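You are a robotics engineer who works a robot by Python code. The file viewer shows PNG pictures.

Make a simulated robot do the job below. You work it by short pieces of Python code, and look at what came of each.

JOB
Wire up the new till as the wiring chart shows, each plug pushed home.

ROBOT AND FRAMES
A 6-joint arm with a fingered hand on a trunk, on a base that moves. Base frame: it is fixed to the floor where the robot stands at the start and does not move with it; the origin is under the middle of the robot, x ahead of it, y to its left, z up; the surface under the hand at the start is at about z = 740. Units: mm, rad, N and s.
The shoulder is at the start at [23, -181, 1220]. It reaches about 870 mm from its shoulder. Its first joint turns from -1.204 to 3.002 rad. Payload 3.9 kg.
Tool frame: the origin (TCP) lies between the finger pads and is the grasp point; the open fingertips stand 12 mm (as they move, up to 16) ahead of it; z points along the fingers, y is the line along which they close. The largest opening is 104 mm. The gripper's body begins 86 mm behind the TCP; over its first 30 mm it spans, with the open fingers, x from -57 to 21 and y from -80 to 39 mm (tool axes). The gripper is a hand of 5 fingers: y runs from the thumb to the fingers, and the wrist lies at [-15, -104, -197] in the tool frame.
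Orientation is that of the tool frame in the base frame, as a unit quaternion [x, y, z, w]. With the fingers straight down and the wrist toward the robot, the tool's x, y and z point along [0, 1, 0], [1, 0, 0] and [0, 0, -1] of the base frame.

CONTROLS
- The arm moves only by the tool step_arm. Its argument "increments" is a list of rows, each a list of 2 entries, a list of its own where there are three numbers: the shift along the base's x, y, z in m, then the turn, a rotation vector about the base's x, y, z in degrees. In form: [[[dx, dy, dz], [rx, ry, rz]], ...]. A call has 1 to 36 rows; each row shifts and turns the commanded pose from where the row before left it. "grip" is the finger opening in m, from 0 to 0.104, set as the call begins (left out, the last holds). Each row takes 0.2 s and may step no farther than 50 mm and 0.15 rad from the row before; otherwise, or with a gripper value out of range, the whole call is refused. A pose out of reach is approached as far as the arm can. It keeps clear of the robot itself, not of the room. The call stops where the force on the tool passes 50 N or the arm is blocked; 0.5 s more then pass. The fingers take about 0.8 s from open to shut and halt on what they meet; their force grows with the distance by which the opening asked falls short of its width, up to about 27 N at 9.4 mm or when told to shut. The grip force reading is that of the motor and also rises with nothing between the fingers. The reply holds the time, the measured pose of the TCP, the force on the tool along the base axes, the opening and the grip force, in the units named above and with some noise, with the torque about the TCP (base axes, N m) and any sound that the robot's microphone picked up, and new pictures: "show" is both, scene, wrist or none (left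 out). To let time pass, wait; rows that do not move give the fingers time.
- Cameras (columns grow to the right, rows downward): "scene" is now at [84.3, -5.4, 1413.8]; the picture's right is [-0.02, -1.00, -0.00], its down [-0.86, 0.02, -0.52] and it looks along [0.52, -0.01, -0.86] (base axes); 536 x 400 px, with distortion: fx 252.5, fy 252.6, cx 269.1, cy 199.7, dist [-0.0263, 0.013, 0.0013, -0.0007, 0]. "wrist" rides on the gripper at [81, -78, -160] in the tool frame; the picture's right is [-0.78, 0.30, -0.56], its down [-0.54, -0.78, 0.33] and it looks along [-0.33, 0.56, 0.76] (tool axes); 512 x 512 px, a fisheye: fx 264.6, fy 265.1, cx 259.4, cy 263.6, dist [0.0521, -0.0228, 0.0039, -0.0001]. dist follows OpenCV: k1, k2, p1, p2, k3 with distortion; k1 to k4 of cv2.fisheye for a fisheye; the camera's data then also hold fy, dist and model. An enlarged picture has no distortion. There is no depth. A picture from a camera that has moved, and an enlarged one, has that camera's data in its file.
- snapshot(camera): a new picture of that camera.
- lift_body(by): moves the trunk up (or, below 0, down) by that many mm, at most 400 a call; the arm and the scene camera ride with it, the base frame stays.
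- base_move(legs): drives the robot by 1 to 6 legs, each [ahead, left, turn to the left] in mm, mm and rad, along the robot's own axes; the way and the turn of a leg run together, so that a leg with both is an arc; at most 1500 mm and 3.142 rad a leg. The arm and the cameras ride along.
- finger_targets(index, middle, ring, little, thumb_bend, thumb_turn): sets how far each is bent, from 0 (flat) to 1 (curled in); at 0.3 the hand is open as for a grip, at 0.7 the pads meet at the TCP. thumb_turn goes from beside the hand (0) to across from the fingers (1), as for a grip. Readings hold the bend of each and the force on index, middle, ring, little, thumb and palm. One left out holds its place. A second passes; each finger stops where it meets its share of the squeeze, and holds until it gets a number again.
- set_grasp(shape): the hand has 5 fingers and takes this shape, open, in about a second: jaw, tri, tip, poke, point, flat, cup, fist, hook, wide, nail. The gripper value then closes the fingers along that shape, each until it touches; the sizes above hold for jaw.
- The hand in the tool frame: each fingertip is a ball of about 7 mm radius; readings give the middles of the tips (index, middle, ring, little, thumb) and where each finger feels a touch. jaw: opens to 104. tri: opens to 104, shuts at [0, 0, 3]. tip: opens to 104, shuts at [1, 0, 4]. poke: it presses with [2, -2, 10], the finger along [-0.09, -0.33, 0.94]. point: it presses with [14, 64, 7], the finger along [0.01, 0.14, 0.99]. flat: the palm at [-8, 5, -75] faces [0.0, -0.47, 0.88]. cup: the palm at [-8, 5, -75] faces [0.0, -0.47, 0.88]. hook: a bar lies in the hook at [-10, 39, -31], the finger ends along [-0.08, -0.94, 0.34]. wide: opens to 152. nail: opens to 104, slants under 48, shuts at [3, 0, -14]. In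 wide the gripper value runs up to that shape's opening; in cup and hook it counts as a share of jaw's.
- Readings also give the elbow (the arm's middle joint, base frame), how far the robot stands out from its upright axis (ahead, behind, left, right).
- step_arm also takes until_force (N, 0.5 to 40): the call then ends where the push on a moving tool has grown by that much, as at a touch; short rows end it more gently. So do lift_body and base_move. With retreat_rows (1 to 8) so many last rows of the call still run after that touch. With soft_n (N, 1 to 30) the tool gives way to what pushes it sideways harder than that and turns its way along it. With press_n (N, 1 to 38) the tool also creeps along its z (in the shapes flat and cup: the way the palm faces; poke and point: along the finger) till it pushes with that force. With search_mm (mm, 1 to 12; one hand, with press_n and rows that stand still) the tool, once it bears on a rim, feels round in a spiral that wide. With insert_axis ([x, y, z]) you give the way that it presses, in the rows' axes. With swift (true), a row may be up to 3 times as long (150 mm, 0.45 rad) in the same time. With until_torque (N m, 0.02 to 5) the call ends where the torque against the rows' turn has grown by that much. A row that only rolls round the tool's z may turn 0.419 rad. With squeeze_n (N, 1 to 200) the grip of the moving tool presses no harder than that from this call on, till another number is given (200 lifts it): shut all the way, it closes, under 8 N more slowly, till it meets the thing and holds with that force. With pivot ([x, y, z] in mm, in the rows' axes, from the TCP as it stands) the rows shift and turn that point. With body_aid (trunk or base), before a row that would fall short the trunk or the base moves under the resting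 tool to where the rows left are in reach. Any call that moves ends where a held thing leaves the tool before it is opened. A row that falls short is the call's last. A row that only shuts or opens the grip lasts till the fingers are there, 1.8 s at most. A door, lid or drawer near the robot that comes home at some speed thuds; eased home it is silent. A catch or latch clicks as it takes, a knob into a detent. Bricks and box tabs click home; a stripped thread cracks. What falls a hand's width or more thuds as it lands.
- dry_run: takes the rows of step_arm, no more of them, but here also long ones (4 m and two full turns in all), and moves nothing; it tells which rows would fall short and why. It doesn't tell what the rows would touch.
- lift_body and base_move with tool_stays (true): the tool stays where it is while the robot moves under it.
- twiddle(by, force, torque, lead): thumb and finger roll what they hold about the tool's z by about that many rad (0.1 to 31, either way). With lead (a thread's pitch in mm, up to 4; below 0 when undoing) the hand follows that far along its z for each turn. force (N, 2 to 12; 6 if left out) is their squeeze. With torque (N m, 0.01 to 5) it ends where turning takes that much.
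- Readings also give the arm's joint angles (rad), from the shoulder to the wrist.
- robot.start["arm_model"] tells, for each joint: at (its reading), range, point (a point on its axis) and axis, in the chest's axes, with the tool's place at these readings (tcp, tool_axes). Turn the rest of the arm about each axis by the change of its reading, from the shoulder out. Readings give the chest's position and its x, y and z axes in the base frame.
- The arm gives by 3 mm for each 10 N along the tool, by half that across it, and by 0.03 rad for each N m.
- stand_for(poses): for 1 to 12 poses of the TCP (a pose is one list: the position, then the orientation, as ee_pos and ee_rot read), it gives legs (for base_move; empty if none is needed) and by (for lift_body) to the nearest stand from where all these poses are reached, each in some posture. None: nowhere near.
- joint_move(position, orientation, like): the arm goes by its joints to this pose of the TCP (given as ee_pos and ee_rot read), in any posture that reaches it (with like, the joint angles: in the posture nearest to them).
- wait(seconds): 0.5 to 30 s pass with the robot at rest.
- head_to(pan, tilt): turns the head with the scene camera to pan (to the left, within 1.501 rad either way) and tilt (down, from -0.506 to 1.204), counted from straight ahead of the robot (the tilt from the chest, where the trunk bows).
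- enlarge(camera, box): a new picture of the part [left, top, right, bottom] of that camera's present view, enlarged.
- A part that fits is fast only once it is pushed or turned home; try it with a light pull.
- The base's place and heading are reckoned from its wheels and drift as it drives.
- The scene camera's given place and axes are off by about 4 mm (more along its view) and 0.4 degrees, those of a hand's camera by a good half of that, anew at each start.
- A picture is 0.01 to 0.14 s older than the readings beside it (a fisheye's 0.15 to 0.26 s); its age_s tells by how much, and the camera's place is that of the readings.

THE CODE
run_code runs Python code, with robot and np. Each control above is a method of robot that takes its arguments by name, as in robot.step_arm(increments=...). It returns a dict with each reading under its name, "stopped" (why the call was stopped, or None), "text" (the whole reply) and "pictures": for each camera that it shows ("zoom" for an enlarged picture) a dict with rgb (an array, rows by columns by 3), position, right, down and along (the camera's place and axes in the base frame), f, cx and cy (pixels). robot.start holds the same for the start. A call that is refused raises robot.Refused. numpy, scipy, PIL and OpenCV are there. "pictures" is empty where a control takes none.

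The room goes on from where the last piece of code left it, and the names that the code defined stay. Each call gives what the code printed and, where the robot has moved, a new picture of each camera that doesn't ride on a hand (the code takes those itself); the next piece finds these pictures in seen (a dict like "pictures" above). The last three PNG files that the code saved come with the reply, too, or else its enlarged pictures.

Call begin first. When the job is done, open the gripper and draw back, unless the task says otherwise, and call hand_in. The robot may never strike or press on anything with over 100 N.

Request:
begin()

```text
The code runs in /workdir/runs/start0.
time_s: 0.0
ee_pos: [445.4, -246.2, 1120.8]
ee_rot: [0.707, 0.707, 0.001, -0.001]
wrist_force: [0.4, 0.3, -0.8]
wrist_torque: [-0.01, -0.02, -0.03]
finger_gap: 103.1
gripper_force: 0.0
shape: jaw
bend: [0.3, 0.3, 0.3, 0.3, 0.3, 0.97]
finger forces: [0.0, 0.1, 0.0, 0.0, 0.0, 0.0]
fingertips: [[5.7, 57.5, 2.6], [-10.7, 59.7, 3.4], [-27.4, 59.0, 0.1], [-42.2, 57.2, -19.2], [-0.3, -58.3, 2.3]]
joint angles: [-0.105, 2.539, 0.0, 2.405, 1.22, -0.436, 1.496]
elbow: [93.8, -370.4, 1486.0]
trunk travel left (down, up): [-325.0, 132.0]
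robot x, y, heading: [-0.4, 1.2, -0.002]
stands out: [521.0, 284.0, 284.0, 448.0]
chest position: [-16.2, -3.8, 1220.2]
chest axes: [[0.9988, 0.0001, -0.048], [0.0, 1.0, 0.0029], [0.048, -0.0029, 0.9988]]
head pan, tilt: [-0.017, 0.981]
at 0 s; pictures: scene
```

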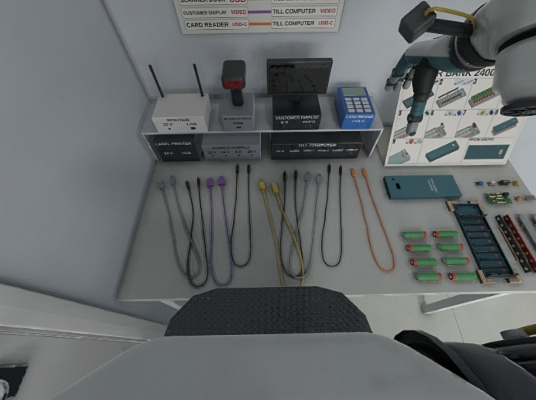

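```python
import numpy as np, cv2, json
from PIL import Image
print({k:(v if k not in('pictures',) else None) for k,v in robot.start.items()})
def save(p,name):
    Image.fromarray(p['rgb']).save(name)
r=robot.enlarge(camera='scene',box=[140,50,270,170]); save(r['pictures']['zoom'],'a.png')
r=robot.enlarge(camera='scene',box=[260,50,390,170]); save(r['pictures']['zoom'],'b.png')
r=robot.enlarge(camera='scene',box=[140,155,410,300]); save(r['pictures']['zoom'],'c.png')
print(r['text']); print({k:v for k,v in r['pictures']['zoom'].items() if k!='rgb'}, r['pictures']['zoom']['rgb'].shape)
```

```text
{'stopped': None, 'text': 'time_s: 0.0\nee_pos: [445.4, -246.2, 1120.8]\nee_rot: [0.707, 0.707, 0.001, -0.001]\nwrist_force: [0.4, 0.3, -0.8]\nwrist_torque: [-0.01, -0.02, -0.03]\nfinger_gap: 103.1\ngripper_force: 0.0\nshape: jaw\nbend: [0.3, 0.3, 0.3, 0.3, 0.3, 0.97]\nfinger forces: [0.0, 0.1, 0.0, 0.0, 0.0, 0.0]\nfingertips: [[5.7, 57.5, 2.6], [-10.7, 59.7, 3.4], [-27.4, 59.0, 0.1], [-42.2, 57.2, -19.2], [-0.3, -58.3, 2.3]]\njoint angles: [-0.105, 2.539, 0.0, 2.405, 1.22, -0.436, 1.496]\nelbow: [93.8, -370.4, 1486.0]\ntrunk travel left (down, up): [-325.0, 132.0]\nrobot x, y, heading: [-0.4, 1.2, -0.002]\nstands out: [521.0, 284.0, 284.0, 448.0]\nchest position: [-16.2, -3.8, 1220.2]\nchest axes: [[0.9988, 0.0001, -0.048], [0.0, 1.0, 0.0029], [0.048, -0.0029, 0.9988]]\nhead pan, tilt: [-0.017, 0.981]', 'time_s': 0.0, 'ee_pos': [445.4, -246.2, 1120.8], 'ee_rot': [0.707, 0.707, 0.001, -0.001], 'wrist_force': [0.4, 0.3, -0.8], 'wrist_torque': [-0.01, -0.02, -0.03], 'finger_gap': 103.1, 'gripper_force': 0.0, 'shape': 'jaw', 'bend': [0.3, 0.3, 0.3, 0.3, 0.3, 0.97], 'finger forces': [0.0, 0.1, 0.0, 0.0, 0.0, 0.0], 'fingertips': [[5.7, 57.5, 2.6], [-10.7, 59.7, 3.4], [-27.4, 59.0,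 0.1], [-42.2, 57.2, -19.2], [-0.3, -58.3, 2.3]], 'joint angles': [-0.105, 2.539, 0.0, 2.405, 1.22, -0.436, 1.496], 'elbow': [93.8, -370.4, 1486.0], 'trunk travel left (down, up)': [-325.0, 132.0], 'robot x, y, heading': [-0.4, 1.2, -0.002], 'stands out': [521.0, 284.0, 284.0, 448.0], 'chest position': [-16.2, -3.8, 1220.2], 'chest axes': [[0.9988, 0.0001, -0.048], [0.0, 1.0, 0.0029], [0.048, -0.0029, 0.9988]], 'head pan, tilt': [-0.017, 0.981], 'pictures': None, 'arm_model': {'at': [-0.10507, 2.53893, 0.0, 2.40576, 1.21964, -0.43633, 1.49557], 'range': [[-1.15192, 2.96706], [-0.40143, 2.56563], [0.0, 0.0], [0.03491, 2.51327], [-2.86234, 2.86234], [-2.00713, 2.00713], [-3.00197, 3.00197]], 'point': [[39.2, -108.1, 1.4], [39.2, -177.8, 1.6], [47.7, -233.8, 83.1], [97.3, -364.6, 270.1], [179.6, -335.4, 218.5], [351.4, -253.7, 118.0], [386.6, -253.9, 75.7]], 'axis': [[-0.0001, -1.0, 0.0029], [-0.9945, 0.0004, 0.1043], [0.0, 0.0, 0.0], [0.0593, 0.8254, 0.5614], [0.6039, 0.4182, -0.6786], [0.7667, -0.0722, 0.6379], [0.6394, -0.0036, -0.7689]], 'slides': [False, False, False, False, False, False, False], 'tcp': [465.2, -239.6, -74.1], 'tool_axes': [[0.0001, 1.0, -0.0046], [0.9989, 0.0002, 0.0479], [0.0479, -0.0046, -0.9988]]}}
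1.97 times; it has an f, cx and cy of its own
{'position': array([  84.3,   -5.4, 1413.8]), 'right': array([-0.0172, -0.9999, -0.0021]), 'down': array([-0.8562,  0.0158, -0.5165]), 'along': array([ 0.5164, -0.0071, -0.8563]), 'f': 497.1, 'cx': 255.8, 'cy': 142.7, 'age_s': 0.022} (396, 536, 3)
at 0 s; pictures: a.png, b.png, c.png
```

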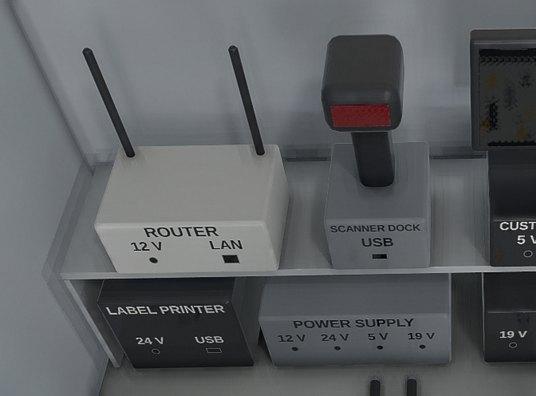

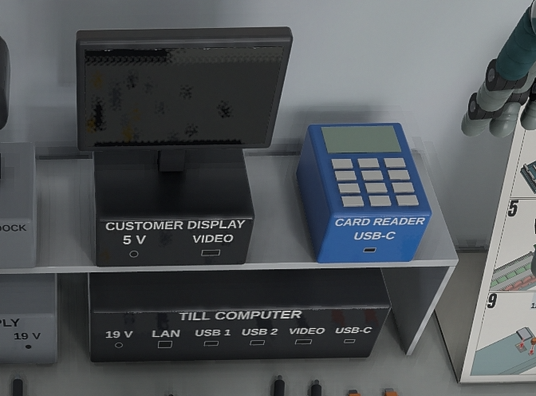

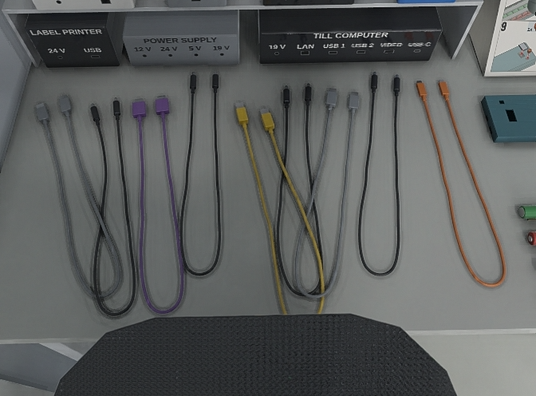

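```python
r=robot.head_to(pan=0.0,tilt=0.45)
save(r['pictures']['scene'],'a.png')
print(r['text'])
r=robot.enlarge(camera='scene',box=[170,80,370,230]); save(r['pictures']['zoom'],'b.png')
```

```text
time_s: 1.4
ee_pos: [445.3, -246.0, 1120.5]
ee_rot: [0.707, 0.707, 0.0, -0.001]
wrist_force: [-0.6, 0.0, 1.7]
wrist_torque: [0.02, 0.01, -0.04]
finger_gap: 103.1
gripper_force: 0.0
shape: jaw
bend: [0.3, 0.3, 0.3, 0.3, 0.3, 0.97]
finger forces: [0.0, 0.1, 0.0, 0.1, 0.1, 0.1]
fingertips: [[5.7, 57.5, 2.6], [-10.7, 59.7, 3.4], [-27.4, 59.0, 0.1], [-42.2, 57.2, -19.2], [-0.3, -58.3, 2.3]]
joint angles: [-0.106, 2.539, 0.0, 2.405, 1.22, -0.435, 1.496]
elbow: [93.8, -370.4, 1486.0]
trunk travel left (down, up): [-325.0, 132.0]
robot x, y, heading: [-0.4, 1.2, -0.002]
stands out: [521.0, 284.0, 284.0, 448.0]
chest position: [-16.2, -3.8, 1220.2]
chest axes: [[0.9988, 0.0001, -0.048], [0.0, 1.0, 0.0029], [0.048, -0.0029, 0.9988]]
head pan, tilt: [0.0, 0.449]
at 1 s; pictures: scene, a.png, b.png
```

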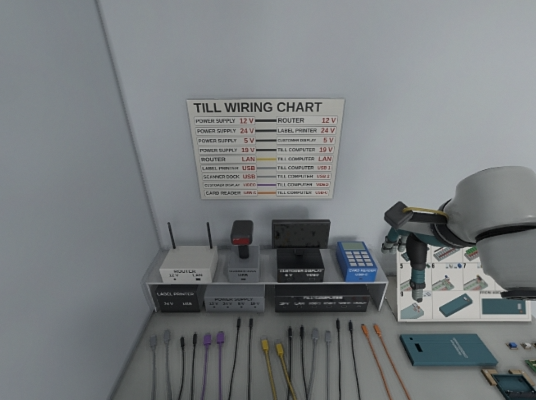

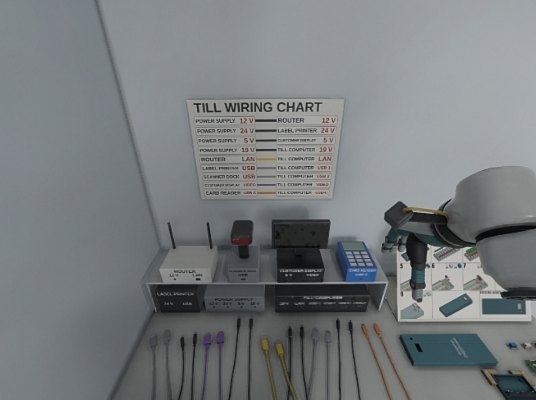

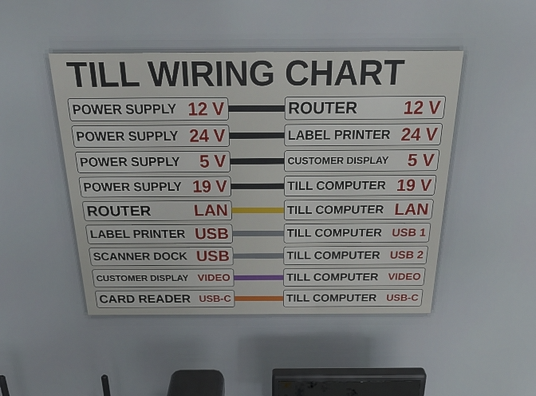

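```python
r=robot.enlarge(camera='scene',box=[185,105,345,205]); save(r['pictures']['zoom'],'a.png')
r=robot.head_to(pan=0.0,tilt=0.85)
r=robot.enlarge(camera='scene',box=[145,195,265,265]); save(r['pictures']['zoom'],'b.png')
r=robot.enlarge(camera='scene',box=[255,195,375,265]); save(r['pictures']['zoom'],'c.png')
print({k:v for k,v in r['pictures']['zoom'].items() if k!='rgb'})
w=robot.snapshot(camera='wrist'); print({k:v for k,v in w['pictures']['wrist'].items() if k!='rgb'})
import os; print(os.listdir('.'))
```

```text
{'position': array([  92.2,   -4.1, 1423.2]), 'right': array([ 5.0e-04, -1.0e+00, -2.9e-03]), 'down': array([-0.7826,  0.0015, -0.6226]), 'along': array([ 0.6226,  0.0026, -0.7825]), 'f': 1122.5, 'cx': 62.4, 'cy': 62.5, 'age_s': 0.033}
{'position': array([ 366.2, -165.9, 1282.8]), 'right': array([ 0.2981, -0.7774,  0.5538]), 'down': array([-0.7773, -0.5345, -0.3319]), 'along': array([ 0.5541, -0.3316, -0.7636]), 'f': 264.6, 'cx': 259.4, 'cy': 263.6, 'fy': 265.1, 'dist': array([ 0.0521, -0.0228,  0.0039, -0.0001]), 'model': 'fisheye', 'age_s': 0.252}
['now.json', '.link', '.new', 'a.png', '.mark', 'c.png', '.shown', 'printed.txt', 'pics', 'b.png']
at 3 s; pictures: scene, a.png, b.png, c.png
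```

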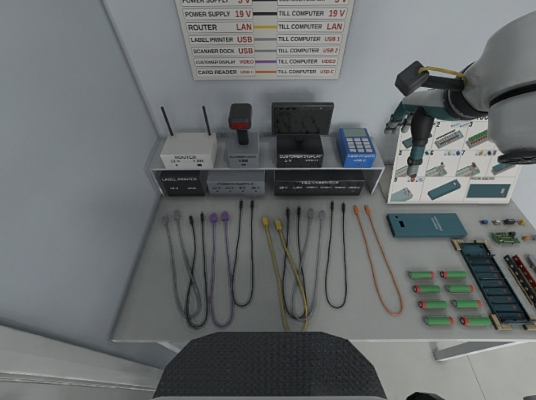

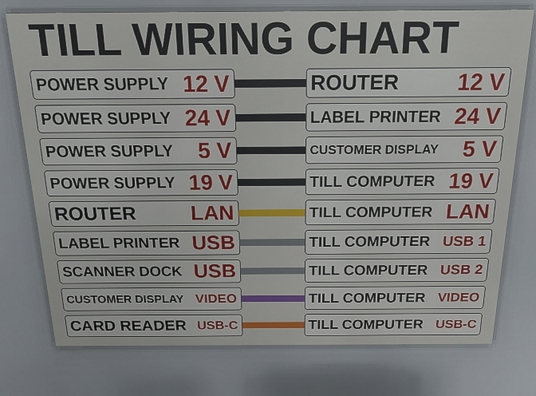

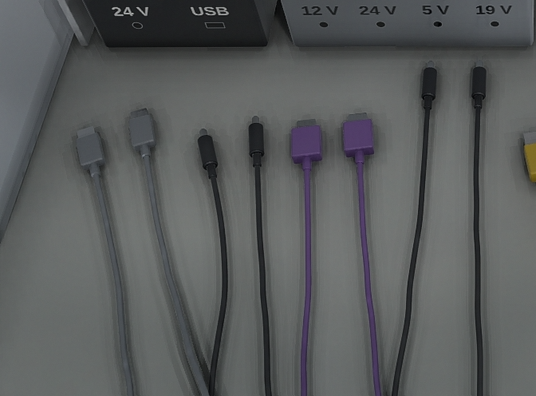

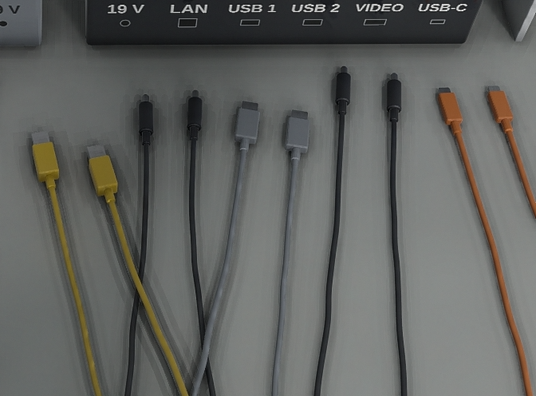

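```python
from scipy.spatial.transform import Rotation as Rot
np.set_printoptions(precision=1,suppress=True,linewidth=160)
def ray(p,u,v):
    f=p['f']; fy=p.get('fy',f)
    if 'dist' in p and p.get('dist') is not None and np.any(np.array(p['dist'])!=0):
        K=np.array([[f,0,p['cx']],[0,fy,p['cy']],[0,0,1.]])
        pt=np.array([[[u,v]]],float)
        if p.get('model')=='fisheye':
            x,y=cv2.fisheye.undistortPoints(pt,K,np.array(p['dist'],float))[0,0]
        else:
            x,y=cv2.undistortPoints(pt,K,np.array(p['dist'],float))[0,0]
    else:
        x=(u-p['cx'])/f; y=(v-p['cy'])/fy
    d=np.array(p['along'])+x*np.array(p['right'])+y*np.array(p['down'])
    return np.array(p['position'],float), d/np.linalg.norm(d)
def onplane(p,u,v,val,ax=2):
    o,d=ray(p,u,v); return o+d*(val-o[ax])/d[ax]
def proj(p,X):
    X=np.atleast_2d(np.array(X,float))-np.array(p['position'])
    c=np.stack([X@np.array(p['right']),X@np.array(p['down']),X@np.array(p['along'])],1)
    f=p['f']; fy=p.get('fy',f)
    K=np.array([[f,0,p['cx']],[0,fy,p['cy']],[0,0,1.]])
    if 'dist' in p and p.get('dist') is not None and np.any(np.array(p['dist'])!=0):
        if p.get('model')=='fisheye':
            uv,_=cv2.fisheye.projectPoints(c.reshape(-1,1,3),np.zeros(3),np.zeros(3),K,np.array(p['dist'],float))
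        else:
            uv,_=cv2.projectPoints(c,np.zeros(3),np.zeros(3),K,np.array(p['dist'],float))
        uv=uv.reshape(-1,2)
    else:
        uv=np.stack([p['cx']+f*c[:,0]/c[:,2],p['cy']+fy*c[:,1]/c[:,2]],1)
    return uv if len(uv)>1 else uv[0]
def tri(obs):
    A=np.zeros((3,3));b=np.zeros(3);R=[]
    for p,u,v in obs:
        o,d=ray(p,u,v);M=np.eye(3)-np.outer(d,d);A+=M;b+=M@o;R.append((o,M))
    X=np.linalg.solve(A,b)
    return X,[round(float(np.linalg.norm(M@(X-o))),2) for o,M in R]
zb=robot.enlarge(camera='scene',box=[145,195,265,265])['pictures']['zoom']
zc=robot.enlarge(camera='scene',box=[255,195,375,265])['pictures']['zoom']
for n,p,u,v in [('greyA1',zb,90,150),('greyA2',zb,142,130),('blkA1',zb,207,150),('blkA2',zb,256,137),('pur1',zb,306,142),('pur2',zb,358,135),('blkB1',zb,429,82),('blkB2',zb,479,82),
  ('yel1',zc,45,160),('yel2',zc,103,173),('blkC1',zc,146,118),('blkC2',zc,195,113),('greyB1',zc,247,125),('greyB2',zc,297,133),('blkD1',zc,343,88),('blkD2',zc,394,94),('or1',zc,450,107),('or2',zc,501,105)]:
    print(n,onplane(p,u,v,746))
for n,p,u,v in [('printer bl',zb,106,47),('printer br',zb,268,46),('ps bl',zb,297,46),('till bl',zc,87,44),('till br',zc,464,43)]:
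    print(n,onplane(p,u,v,740))
s=seen['scene']
for u,v in [(110,340),(160,340),(400,335),(536,330),(160,197)]: print(onplane(s,u,v,740))
print(open('now.json').read()[:600]); print(os.listdir('pics'))
```

```text
greyA1 [550.5 335.9 746. ]
greyA2 [568.2 302.1 746. ]
blkA1 [550.4 250.7 746. ]
blkA2 [561.8 216.9 746. ]
pur1 [557.4 179.6 746. ]
pur2 [563.5 142.2 746. ]
blkB1 [612.5  93.5 746. ]
blkB2 [612.4  55.4 746. ]
yel1 [541.2  10.7 746. ]
yel2 [530.  -30.9 746. ]
blkC1 [578.3 -63.9 746. ]
blkC2 [ 582.8 -100.5  746. ]
greyB1 [ 571.8 -138.1  746. ]
greyB2 [ 564.6 -174.   746. ]
blkD1 [ 606.  -214.2  746. ]
blkD2 [ 600.2 -251.7  746. ]
or1 [ 588.  -291.2  746. ]
or2 [ 589.8 -329.7  746. ]
printer bl [652.3 351.5 740. ]
printer br [653.1 223.9 740. ]
ps bl [653.1 201.  740. ]
till bl [654.4 -21.2 740. ]
till br [ 654.8 -318.1  740. ]
[203.5 382.7 740. ]
[204.  261.2 740. ]
[ 214.2 -321.6  740. ]
[ 225.4 -661.1  740. ]
[648.9 380.7 740. ]
{"scene": "pics/013_scene"}
['011_zoom.png', '001_scene.png', '004_zoom.png', '009_scene.png', '008_zoom.png', '000_scene.png', '003_zoom.json', '013_scene.png', '009_scene.json', '015_zoom.json', '007_scene.png', '002_zoom.json', '000_wrist.json', '000_scene.json', '011_zoom.json', '005_scene.png', '010_zoom.json', '014_zoom.json', '013_scene.json', '008_zoom.json', '005_scene.json', '014_zoom.png', '000_wrist.png', '012_wrist.json', '012_wrist.png', '007_scene.json', '006_zoom.json', '006_zoom.png', '004_zoom.json', '010_zoom.png', '003_zoom.png', '002_zoom.png', '015_zoom.png', '001_scene.json']
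at 3 s; pictures: 014_zoom.png, 015_zoom.png
```

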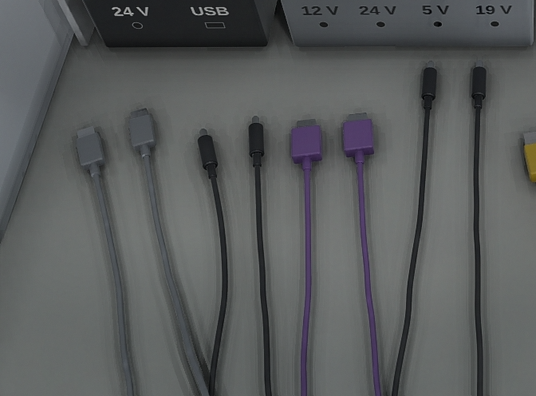

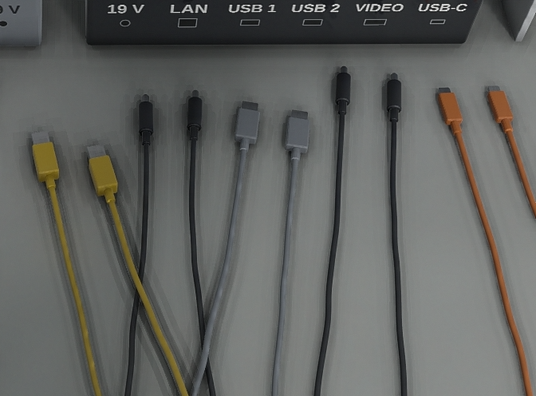

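```python
import time
def brief(r,extra=()):
    s=f"t={r['time_s']} pos={r['ee_pos']} rot={r['ee_rot']} F={r['wrist_force']} T={r['wrist_torque']} gap={r['finger_gap']} gf={r['gripper_force']} ff={r['finger forces']} stop={r['stopped']}"
    for k in extra: s+=f"\n  {k}={r.get(k)}"
    print(s)
Z=[[0,0,0],[0,0,0]]
ims=[]
for sh in ['tri','tip','nail']:
    r=robot.set_grasp(shape=sh)
    print(sh,r['fingertips'],r['bend'])
    for g in [0.045,0.03,0.015,0.0]:
        r=robot.step_arm(increments=[Z]*3,grip=g,show='wrist')
        print(' ',g,r['finger_gap'],r['fingertips'],r['bend'])
        if g==0.015: ims.append(r['pictures']['wrist']['rgb'])
Image.fromarray(np.hstack(ims)).save('a.png')
print(r['text'])
```

```text
tri [[8.7, 58.1, 3.0], [-8.0, 59.0, 4.3], [-24.5, -7.2, -51.5], [-36.4, -8.6, -57.1], [0.2, -59.7, 1.9]] [0.31, 0.3, 0.92, 0.93, 0.3, 0.97]
  0.045 45.4 [[9.3, 28.8, 3.8], [-8.0, 30.2, 3.8], [-24.7, -7.2, -55.3], [-37.0, -8.2, -60.7], [0.0, -31.2, 3.0]] [0.53, 0.53, 0.95, 0.96, 0.52, 1.0]
  0.03 28.2 [[8.0, 21.2, 4.0], [-9.5, 21.9, 4.0], [-24.7, -7.2, -55.3], [-36.4, -8.2, -61.5], [0.9, -22.4, 3.1]] [0.58, 0.58, 0.95, 0.96, 0.59, 1.0]
  0.015 13.4 [[8.0, 14.5, 4.0], [-9.7, 14.3, 4.2], [-24.7, -7.2, -55.3], [-37.0, -8.1, -61.7], [-0.1, -15.9, 2.3]] [0.64, 0.64, 0.95, 0.96, 0.64, 1.0]
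  0.0 0.0 [[10.2, 0.8, 3.7], [-8.5, 0.8, 2.9], [-25.1, -6.7, -60.6], [-35.9, -7.7, -66.9], [0.2, -0.5, 0.9]] [0.71, 0.72, 0.99, 1.0, 0.72, 1.0]
tip [[0.9, 56.0, 3.7], [-8.7, -4.9, -43.7], [-25.5, -6.8, -57.9], [-35.8, -7.5, -62.4], [-0.6, -55.8, 2.8]] [0.32, 0.91, 0.97, 0.97, 0.33, 1.0]
  0.045 44.9 [[-0.7, 30.6, 3.5], [-9.1, -4.5, -46.9], [-25.7, -7.0, -54.9], [-36.3, -7.4, -61.9], [0.0, -30.5, 3.0]] [0.52, 0.93, 0.95, 0.96, 0.54, 1.0]
  0.03 28.4 [[-0.3, 21.7, 3.7], [-9.1, -4.5, -46.9], [-25.7, -7.0, -54.9], [-35.6, -8.6, -59.7], [-0.6, -23.8, 2.7]] [0.58, 0.93, 0.95, 0.96, 0.6, 1.0]
  0.015 16.9 [[0.4, 14.1, 3.6], [-8.8, -4.1, -47.7], [-24.8, -6.8, -56.1], [-36.4, -7.4, -62.2], [0.6, -15.5, 2.8]] [0.64, 0.93, 0.95, 0.96, 0.64, 1.0]
  0.0 0.1 [[2.2, 2.8, 3.0], [-9.5, -4.4, -54.2], [-24.6, -7.2, -62.3], [-35.5, -7.3, -66.7], [-4.5, -3.4, 2.5]] [0.7, 0.98, 0.99, 1.0, 0.7, 1.0]
nail [[0.2, 52.2, 4.4], [-9.2, -3.7, -48.2], [-24.5, -8.0, -58.7], [-36.2, -8.9, -63.5], [0.1, -54.9, 3.0]] [0.34, 0.94, 0.97, 0.97, 0.33, 0.98]
  0.045 43.6 [[0.8, 29.4, -13.6], [-8.1, -4.4, -46.7], [-25.0, -6.9, -56.0], [-36.8, -7.9, -62.2], [0.8, -29.8, -13.4]] [0.62, 0.93, 0.95, 0.96, 0.4, 1.0]
  0.03 30.0 [[1.3, 21.9, -13.7], [-8.1, -4.4, -46.7], [-25.7, -7.3, -55.2], [-36.8, -7.9, -62.2], [2.3, -22.4, -15.5]] [0.71, 0.93, 0.95, 0.96, 0.5, 1.0]
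  0.015 15.6 [[3.4, 15.9, -14.0], [-9.4, -4.4, -47.3], [-24.3, -6.7, -55.9], [-37.0, -8.6, -61.5], [2.9, -15.4, -13.8]] [0.73, 0.93, 0.95, 0.96, 0.5, 1.0]
  0.0 0.1 [[4.6, 3.0, -13.3], [-8.9, -4.4, -49.8], [-24.8, -6.9, -58.7], [-36.4, -7.6, -63.2], [0.6, -6.7, -15.9]] [0.77, 0.95, 0.97, 0.98, 0.99, 1.0]
time_s: 25.8
ee_pos: [444.8, -244.6, 1122.8]
ee_rot: [0.707, 0.707, 0.0, -0.001]
wrist_force: [0.0, 0.4, 0.4]
mean force: [-0.16, 0.13, 0.03]
wrist_torque: [0.03, -0.01, 0.01]
finger_gap: 0.1
gripper_force: 26.5
shape: nail
bend: [0.77, 0.95, 0.97, 0.98, 0.99, 1.0]
finger forces: [0.1, 0.0, 0.1, 0.0, 0.0, 0.0]
fingertips: [[4.6, 3.0, -13.3], [-8.9, -4.4, -49.8], [-24.8, -6.9, -58.7], [-36.4, -7.6, -63.2], [0.6, -6.7, -15.9]]
joint angles: [-0.103, 2.55, 0.0, 2.407, 1.227, -0.428, 1.499]
elbow: [93.6, -365.7, 1489.0]
joints allow a turn about the tool's z of: [0.0, -0.175]
trunk travel left (down, up): [-325.0, 132.0]
robot x, y, heading: [-0.4, 1.2, -0.002]
stands out: [493.0, 284.0, 284.0, 445.0]
chest position: [-16.2, -3.8, 1220.2]
chest axes: [[0.9988, 0.0001, -0.048], [0.0, 1.0, 0.0029], [0.048, -0.0029, 0.9988]]
head pan, tilt: [0.0, 0.852]
at 26 s; pictures: scene, a.png
```

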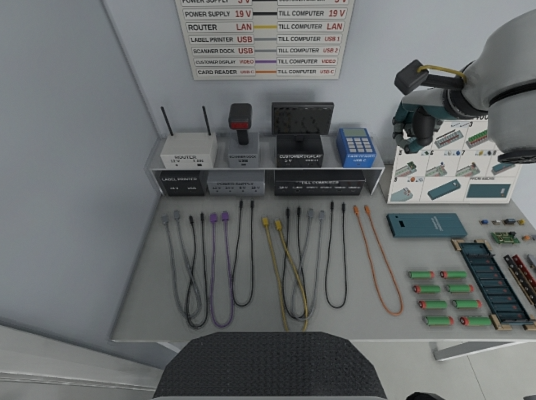

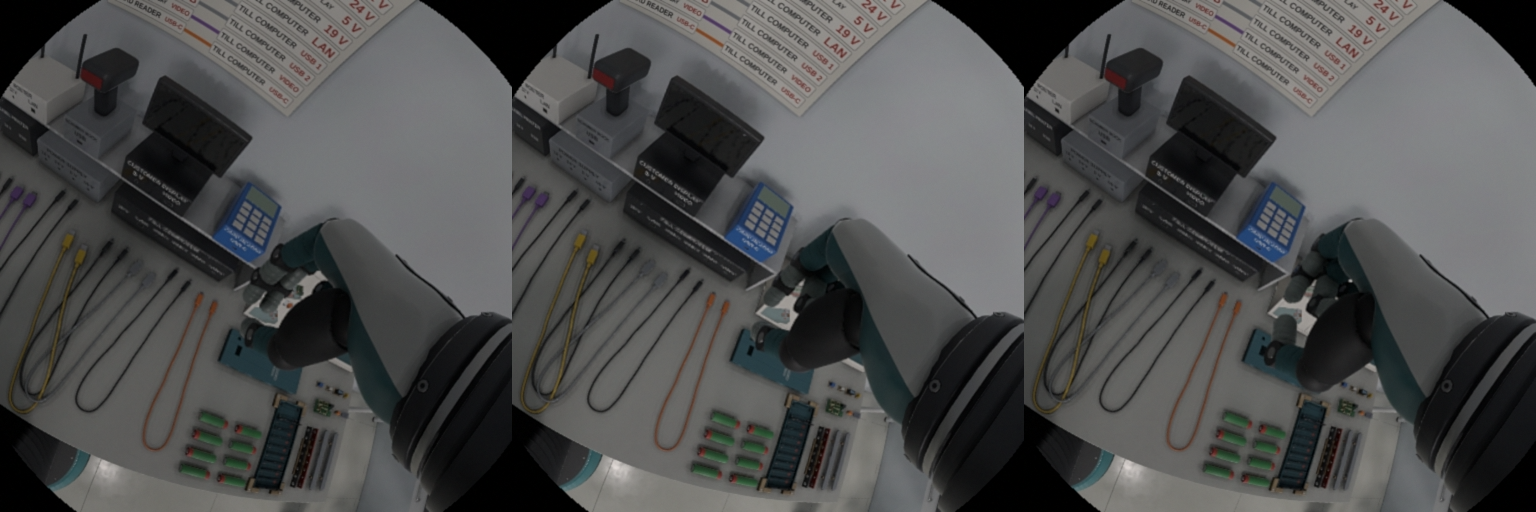

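```python
from scipy.optimize import least_squares
AM=robot.start['arm_model']
q0=np.array(AM['at']);PT=np.array(AM['point']);AX=np.array(AM['axis']);RG=np.array(AM['range'])
def fk(q,cp,ca):
    R=np.eye(3);t=np.zeros(3);pts=[]
    for i in range(7):
        pts.append(R@PT[i]+t)
        if i==2: continue
        Ri=Rot.from_rotvec(AX[i]/np.linalg.norm(AX[i])*(q[i]-q0[i])).as_matrix()
        t=R@(PT[i]-Ri@PT[i])+t; R=R@Ri
    C=np.array(ca).T
    return C@(R@np.array(AM['tcp'])+t)+cp, C@R@np.array(AM['tool_axes']).T, np.array(pts)@C.T+cp
idx=[0,1,3,4,5,6]
def ik(p,R,cp,ca,qi):
    def res(x):
        q=np.zeros(7);q[idx]=x
        a,b,_=fk(q,cp,ca)
        return np.r_[a-p,200*Rot.from_matrix(b@R.T).as_rotvec()]
    x0=np.clip(np.array(qi)[idx],RG[idx,0]+1e-3,RG[idx,1]-1e-3)
    s=least_squares(res,x0,bounds=(RG[idx,0],RG[idx,1]),max_nfev=60)
    q=np.zeros(7);q[idx]=s.x
    return q,np.linalg.norm(s.fun)
def RB(th,yaw=0,roll=0):
    t=np.radians(th)
    R=np.array([[-np.cos(t),0,-np.sin(t)],[0,1,0],[np.sin(t),0,-np.cos(t)]]).T
    return Rot.from_euler('z',yaw,degrees=True).as_matrix()@Rot.from_euler('x',roll,degrees=True).as_matrix()@R
def RA(th,yaw=0):
    return RB(th,yaw)@np.diag([-1,-1,1.])
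cp=np.array(r['chest position']);ca=r['chest axes']
print(fk(r['joint angles'],cp,ca))
rng=np.random.default_rng(0)
np.set_printoptions(precision=2)
for name,Rf in [('B30',RB(30)),('B45',RB(45)),('A45',RA(45))]:
  for P in [(560,330,748),(630,330,775),(630,330,880),(630,0,775),(630,-300,775),(630,-300,880)]:
    sols=[]
    for k in range(10):
        qi=r['joint angles'] if k==0 else rng.uniform(RG[:,0],RG[:,1])
        q,e=ik(np.array(P),Rf,cp,ca,qi)
        if e<1 and not any(np.abs(q-s).max()<0.05 for s in sols): sols.append(q)
    print(name,P,[ (q[idx], fk(q,cp,ca)[2][3].round()) for q in sols])
```

```text
(array([ 444.4, -241.4, 1124.1]), array([[ 0.,  1., -0.],
       [ 1., -0.,  0.],
       [ 0., -0., -1.]]), array([[  23. , -111.9, 1219.4],
       [  23. , -181.6, 1219.4],
       [  35.4, -236.9, 1300.9],
       [  93.7, -366.1, 1486.4],
       [ 173.4, -337.2, 1430.8],
       [ 340.2, -256.4, 1321.5],
       [ 373.3, -256.4, 1277.5]]))
B30 (560, 330, 748) []
B30 (630, 330, 775) []
B30 (630, 330, 880) []
B30 (630, 0, 775) [(array([ 0.69, -0.06,  0.83, -2.45,  1.06,  1.19]), array([ 244., -163.,  972.])), (array([ 0.66, -0.26,  1.09,  0.42, -1.2 , -1.71]), array([232., -98., 975.]))]
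B30 (630, -300, 775) [(array([ 0.86,  0.42,  0.37, -1.98,  1.22,  0.68]), array([ 264., -316., 1034.])), (array([ 0.79,  0.33,  0.86,  1.  , -1.34, -2.03]), array([ 256., -289., 1008.]))]
B30 (630, -300, 880) [(array([ 0.82,  0.49,  0.78, -2.01,  1.42,  1.01]), array([ 248., -336., 1030.])), (array([ 0.77,  0.38,  1.21,  1.02, -1.54, -1.76]), array([ 249., -305., 1009.]))]
B45 (560, 330, 748) []
B45 (630, 330, 775) []
B45 (630, 330, 880) []
B45 (630, 0, 775) [(array([ 0.52, -0.07,  1.  , -2.35,  0.87,  0.97]), array([ 200., -158.,  939.])), (array([ 0.5 , -0.28,  1.26,  0.45, -1.03, -1.91]), array([189., -91., 946.]))]
B45 (630, -300, 775) [(array([ 0.64,  0.43,  0.63, -1.74,  1.09,  0.52]), array([ 215., -320.,  986.])), (array([ 0.58,  0.38,  1.11,  1.17, -1.16, -2.16]), array([ 205., -304.,  970.]))]
B45 (630, -300, 880) [(array([ 0.58,  0.45,  1.42,  1.14, -1.3 , -1.87]), array([ 200., -325.,  977.]))]
A45 (560, 330, 748) []
A45 (630, 330, 775) []
A45 (630, 330, 880) []
A45 (630, 0, 775) []
A45 (630, -300, 775) []
A45 (630, -300, 880) [(array([ 0.47, -0.08,  1.37, -0.81, -1.14,  1.95]), array([ 186., -157.,  931.])), (array([ 0.46,  0.18,  1.63,  2.65,  1.33, -1.37]), array([ 179., -242.,  933.]))]
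at 26 s; pictures: none, as the robot has not moved
```

```python
ims=[];look={}
for pan,tilt in [(1.1,1.0),(-1.0,1.1),(0,1.2)]:
    r=robot.head_to(pan=pan,tilt=tilt); ims.append(r['pictures']['scene']['rgb']); look[pan]=r['pictures']['scene']
Image.fromarray(np.hstack(ims)).save('a.png')
def Q(R): return [float(x) for x in Rot.from_matrix(R).as_quat()]
for th in (30,45):
  for ys in [(330,0),(330,-300),(0,-330)]:
    poses=[[x,y,z]+Q(RB(th)) for y in ys for x,z in [(550,748),(640,775),(640,885)]]
    try:
        o=robot.stand_for(poses=poses); print(th,ys,o['text'])
    except Exception as e: print(e)
```

```text
30 (330, 0) legs: [[-75.0, 75.0, 0.0], [0.0, 0.0, 0.524]]
by: -100.0
30 (330, -300) legs: None
by: None
30 (0, -330) legs: []
by: -200.0
45 (330, 0) legs: [[-75.0, 75.0, 0.0], [0.0, 0.0, 0.524]]
by: -100.0
45 (330, -300) legs: None
by: None
45 (0, -330) legs: [[0.0, 75.0, 0.0]]
by: -200.0
at 32 s; pictures: scene, a.png
```

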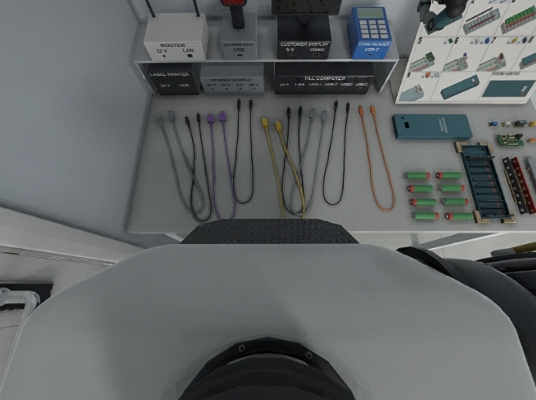

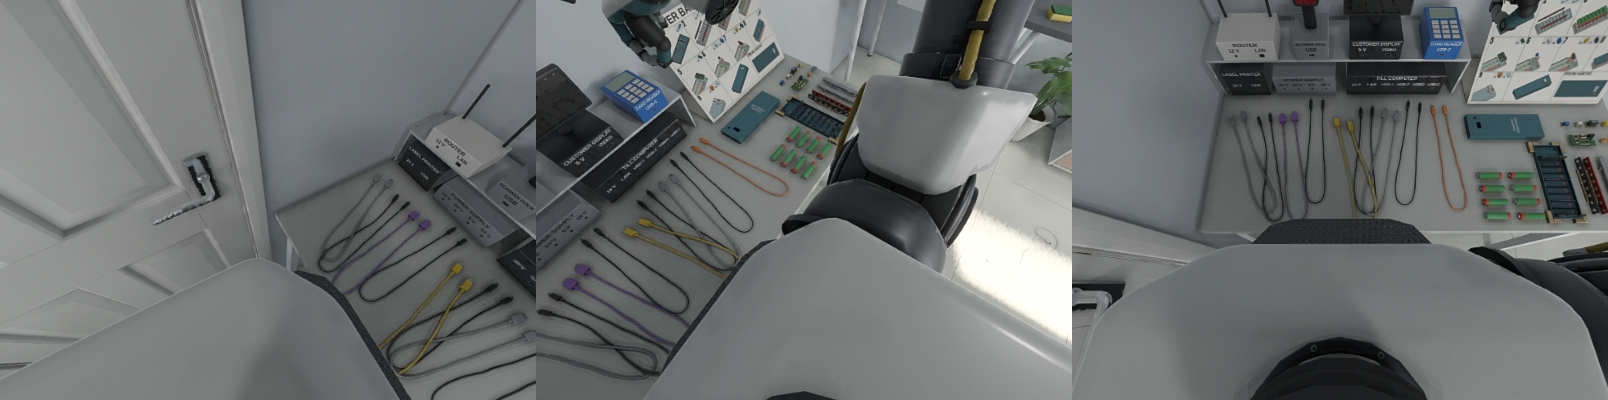

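```python
r=robot.set_grasp(shape='tip')
robot.head_to(pan=0,tilt=0.7)
CH={}
for k in range(2):
    r=robot.lift_body(by=-90)
    brief(r,['chest position','chest axes','stands out','trunk travel left (down, up)','joint angles','elbow'])
    CH[k]=(np.array(r['chest position']),r['chest axes'])
```

```text
t=35.7 pos=[445.5, -243.8, 1034.1] rot=[0.707, 0.707, -0.001, -0.002] F=[0.9, 0.2, -0.1] T=[-0.02, 0.0, -0.01] gap=93.0 gf=0.1 ff=[0.0, 0.0, 0.0, 0.1, 0.0, 0.0] stop=None
  chest position=[4.5, -3.5, 1131.4]
  chest axes=[[0.9917, 0.0003, -0.1283], [0.0, 1.0, 0.0027], [0.1283, -0.0027, 0.9917]]
  stands out=[508.0, 284.0, 284.0, 463.0]
  trunk travel left (down, up)=[-235.0, 222.0]
  joint angles=[0.051, 2.485, 0.0, 2.473, 1.255, -0.504, 1.457]
  elbow=[92.2, -382.9, 1389.5]
t=37.5 pos=[454.9, -243.9, 908.4] rot=[0.707, 0.706, -0.026, -0.027] F=[-0.5, 0.4, 0.4] T=[0.02, 0.0, 0.0] gap=93.0 gf=0.1 ff=[0.1, 0.1, 0.1, 0.0, 0.1, 0.1] stop=None
  chest position=[38.6, -1.2, 1034.2]
  chest axes=[[0.9678, 0.0006, -0.2516], [0.0, 1.0, 0.0028], [0.2516, -0.0027, 0.9678]]
  stands out=[519.0, 284.0, 284.0, 475.0]
  trunk travel left (down, up)=[-145.0, 312.0]
  joint angles=[0.161, 2.443, 0.0, 2.517, 1.285, -0.555, 1.426]
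  elbow=[130.6, -393.7, 1274.6]
at 38 s; pictures: scene
```

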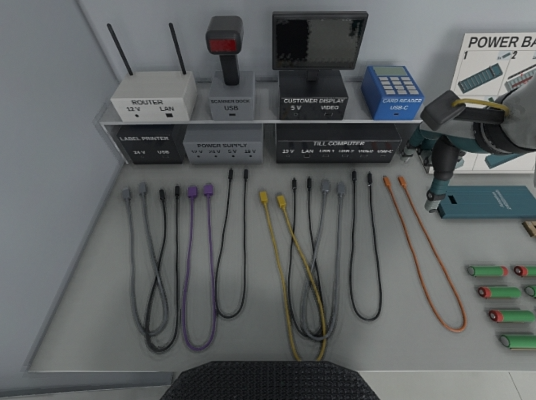

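```python
def zoom(cam,box,name=None):
    p=robot.enlarge(camera=cam,box=[int(round(b)) for b in box])['pictures']['zoom']
    if name: save(p,name)
    return p
def bright(im,g=0.6):
    return (255*(im/255.)**g).astype(np.uint8)
print(seen['scene']['position'])
S1=[zoom('scene',b) for b in [[110,90,200,170],[185,90,275,170],[265,90,355,170],[335,90,425,170]]]
Image.fromarray(np.vstack([np.hstack([bright(S1[0]['rgb']),bright(S1[1]['rgb'])]),np.hstack([bright(S1[2]['rgb']),bright(S1[3]['rgb'])])])).save('a.png')
S2=[zoom('scene',b) for b in [[110,160,200,220],[180,160,270,220],[250,160,340,220],[330,160,420,220]]]
Image.fromarray(np.vstack([np.hstack([bright(S2[0]['rgb']),bright(S2[1]['rgb'])]),np.hstack([bright(S2[2]['rgb']),bright(S2[3]['rgb'])])])).save('b.png')
print(S1[0]['rgb'].shape,S2[0]['rgb'].shape)
```

```text
[ 196.3   -3.6 1220. ]
(396, 536, 3) (396, 536, 3)
at 42 s; pictures: a.png, b.png
```

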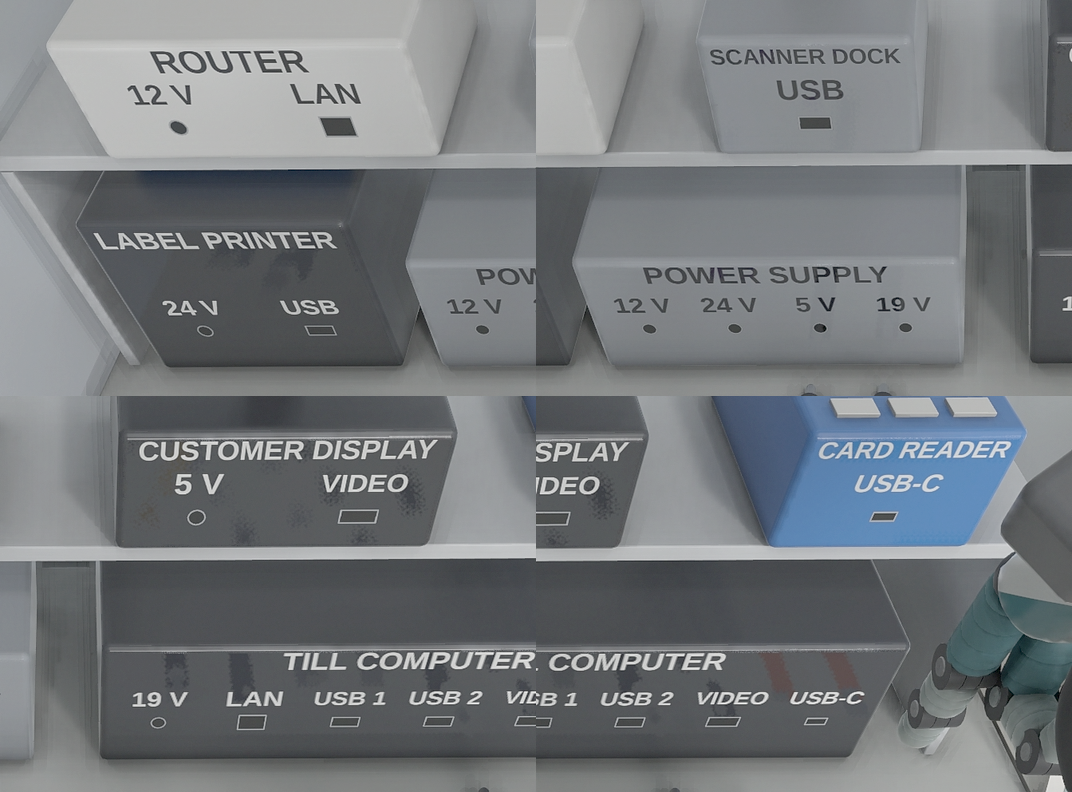

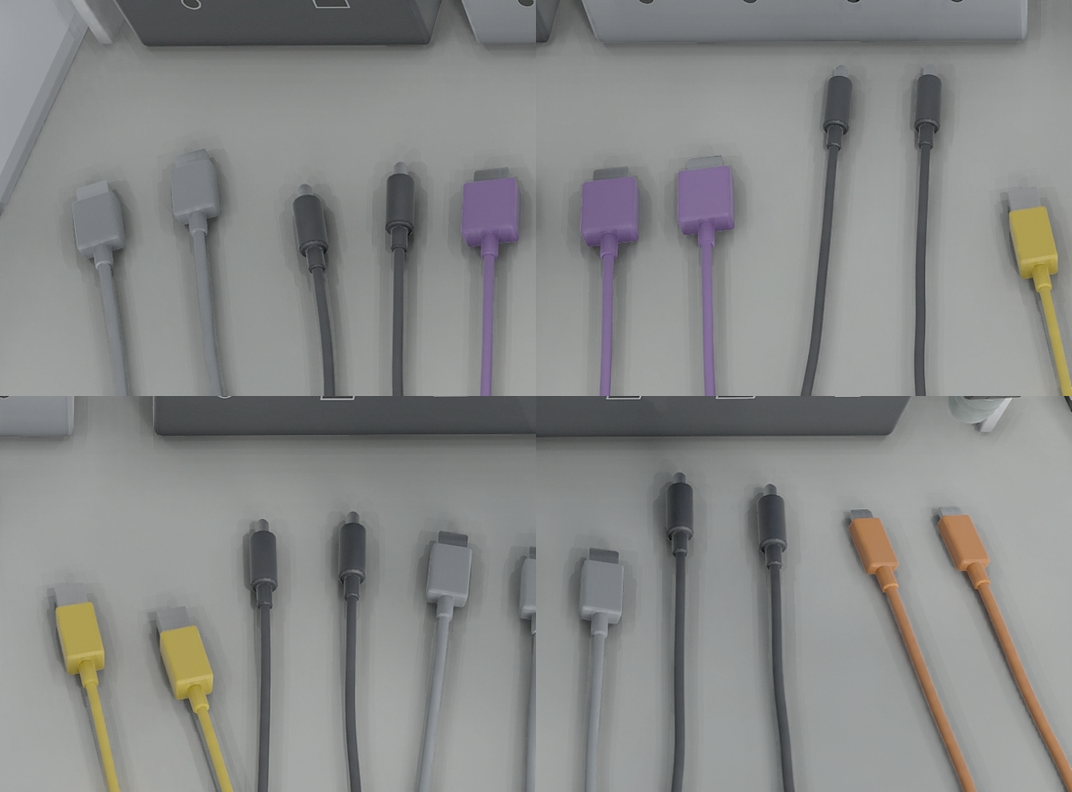

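```python
np.set_printoptions(precision=1)
def mos(S,u,v):
    i=(u>=536)+2*(v>=396); return S[i],u%536,v%396
portpx=dict(R12=(178,128),RLAN=(337,127),SUSB=(815,123),L24=(205,331),LUSB=(320,330),P12=(650,329),P24=(734.5,328.5),P5=(820,328),P19=(905.5,327.5),
 D5=(196,517.5),DVID=(358,516.5),CUSBC=(883,517),T19=(158,722.5),TLAN=(251.5,722.5),TU1=(344.5,721.5),TU2=(438.5,721.5),TVID=(723,721.5),TUSBC=(816,721))
for n,(u,v) in dict(prl=(170,366),prr=(400,366),psl=(615,365),psr=(958,364),tl=(104,758),tr=(850,758)).items(): print(n,onplane(*mos(S1,u,v),740))
for n,(u,v) in portpx.items(): print(n,onplane(*mos(S1,u,v),653,0))
print('shelf',onplane(*mos(S1,300,556),645,0))
print(tri([mos(S1,158,722.5),(zc,125,22.5)]),tri([mos(S1,816,721),(zc,437.5,21.5)]),tri([mos(S1,205,331),(zb,137,25.5)]))
plpx=dict(gA1=((92,182),(103,255)),gA2=((190,151),(197,218)),bA1=((305,185),(315,250)),bA2=((400,163),(399,228)),pu1=((611,168),(609,243)),pu2=((705,157),(707,232)),bB1=((841,66),(836,128)),bB2=((929,66),(927,128)),
 ye1=((70,585),(87,668)),ye2=((171,608),(195,692)),bC1=((262,519),(263,587)),bC2=((353,512),(351,579)),gB1=((453,532),(447,602)),gB2=((604,548),(600,618)),bD1=((680,473),(679,535)),bD2=((770,485),(773,547)),or1=((860,510),(882,570)),or2=((949,508),(975,568)))
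for n,(a,b) in plpx.items():
    A=onplane(*mos(S2,*a),746);B=onplane(*mos(S2,*b),746);d=A-B
    print(n,A,B,round(np.linalg.norm(d),1),round(np.degrees(np.arctan2(d[1],d[0])),1))
for n,a,b in [('pu',(583,210),(637,210)),('g',(582,590),(622,590)),('b',(251,560),(277,560)),('ye',(58,640),(100,636)),('or',(855,545),(889,542))]:
    print(n,np.linalg.norm(onplane(*mos(S2,*a),748)-onplane(*mos(S2,*b),748)))
```

```text
prl [652.2 349.2 740. ]
prr [651.9 226.2 740. ]
psl [652.2 200.6 740. ]
psr [652.5  18.5 740. ]
tl [653.9 -21.9 740. ]
tr [ 653.6 -317.1  740. ]
R12 [653.  280.7 888.3]
RLAN [653.  211.3 888.6]
SUSB [653.   76.1 889.4]
L24 [653.  320.3 765.1]
LUSB [653.  260.5 765.7]
P12 [653.  176.2 765.7]
P24 [653.  132.7 766. ]
P5 [653.   88.7 766.2]
P19 [653.   44.7 766.5]
D5 [653.  -58.3 889.9]
DVID [ 653.  -128.2  890.3]
CUSBC [ 653.  -272.6  890.7]
T19 [653. -49. 767.]
TLAN [653.  -97.  766.9]
TU1 [ 653.  -144.6  767.5]
TU2 [ 653.  -192.8  767.4]
TVID [ 653.  -240.7  767.8]
TUSBC [ 653.  -288.5  768.1]
shelf [ 645.  -104.5  875.9]
(array([657.9, -49.9, 762. ]), [0.46, 0.46]) (array([ 657.8, -291.8,  763. ]), [0.3, 0.3]) (array([651.7, 319.2, 766.6]), [0.17, 0.17])
gA1 [570.6 344.3 746. ] [534.2 327.8 746. ] 40.0 24.3
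gA2 [586.8 309.1 746. ] [552.2 296.1 746. ] 37.0 20.6
bA1 [568.9 257.1 746. ] [536.4 245.  746. ] 34.6 20.4
bA2 [580.3 220.9 746. ] [547.1 214.2 746. ] 33.8 11.3
pu1 [577.1 182.6 746. ] [539.6 176.8 746. ] 37.9 8.9
pu2 [582.8 145.3 746. ] [544.9 139.2 746. ] 38.4 9.1
bB1 [632.6  94.3 746. ] [598.1  93.3 746. ] 34.5 1.6
bB2 [632.5  56.8 746. ] [598.   55.8 746. ] 34.5 1.7
ye1 [565.9  15.4 746. ] [525.4   8.2 746. ] 41.1 10.1
ye2 [554.3 -24.8 746. ] [514.3 -33.  746. ] 40.9 11.7
bC1 [600.3 -63.4 746. ] [564.7 -61.8 746. ] 35.6 -2.6
bC2 [ 604.  -101.3  746. ] [568.7 -97.3 746. ] 35.5 -6.5
gB1 [ 593.1 -141.4  746. ] [ 557.1 -134.3  746. ] 36.8 -11.1
gB2 [ 585.5 -177.5  746. ] [ 549.5 -170.   746. ] 36.8 -11.9
bD1 [ 626.9 -217.   746. ] [ 592.4 -209.8  746. ] 35.3 -11.7
bD2 [ 620.  -253.9  746. ] [ 585.9 -247.3  746. ] 34.7 -11.0
or1 [ 605.9 -288.5  746. ] [ 573.7 -288.9  746. ] 32.2 0.7
or2 [ 606.9 -326.2  746. ] [ 574.6 -327.1  746. ] 32.3 1.6
pu 21.359684290131735
g 16.081013284769337
b 10.483652926990057
ye 16.404411830656258
or 14.485872380827093
at 42 s; pictures: none, as the robot has not moved
```

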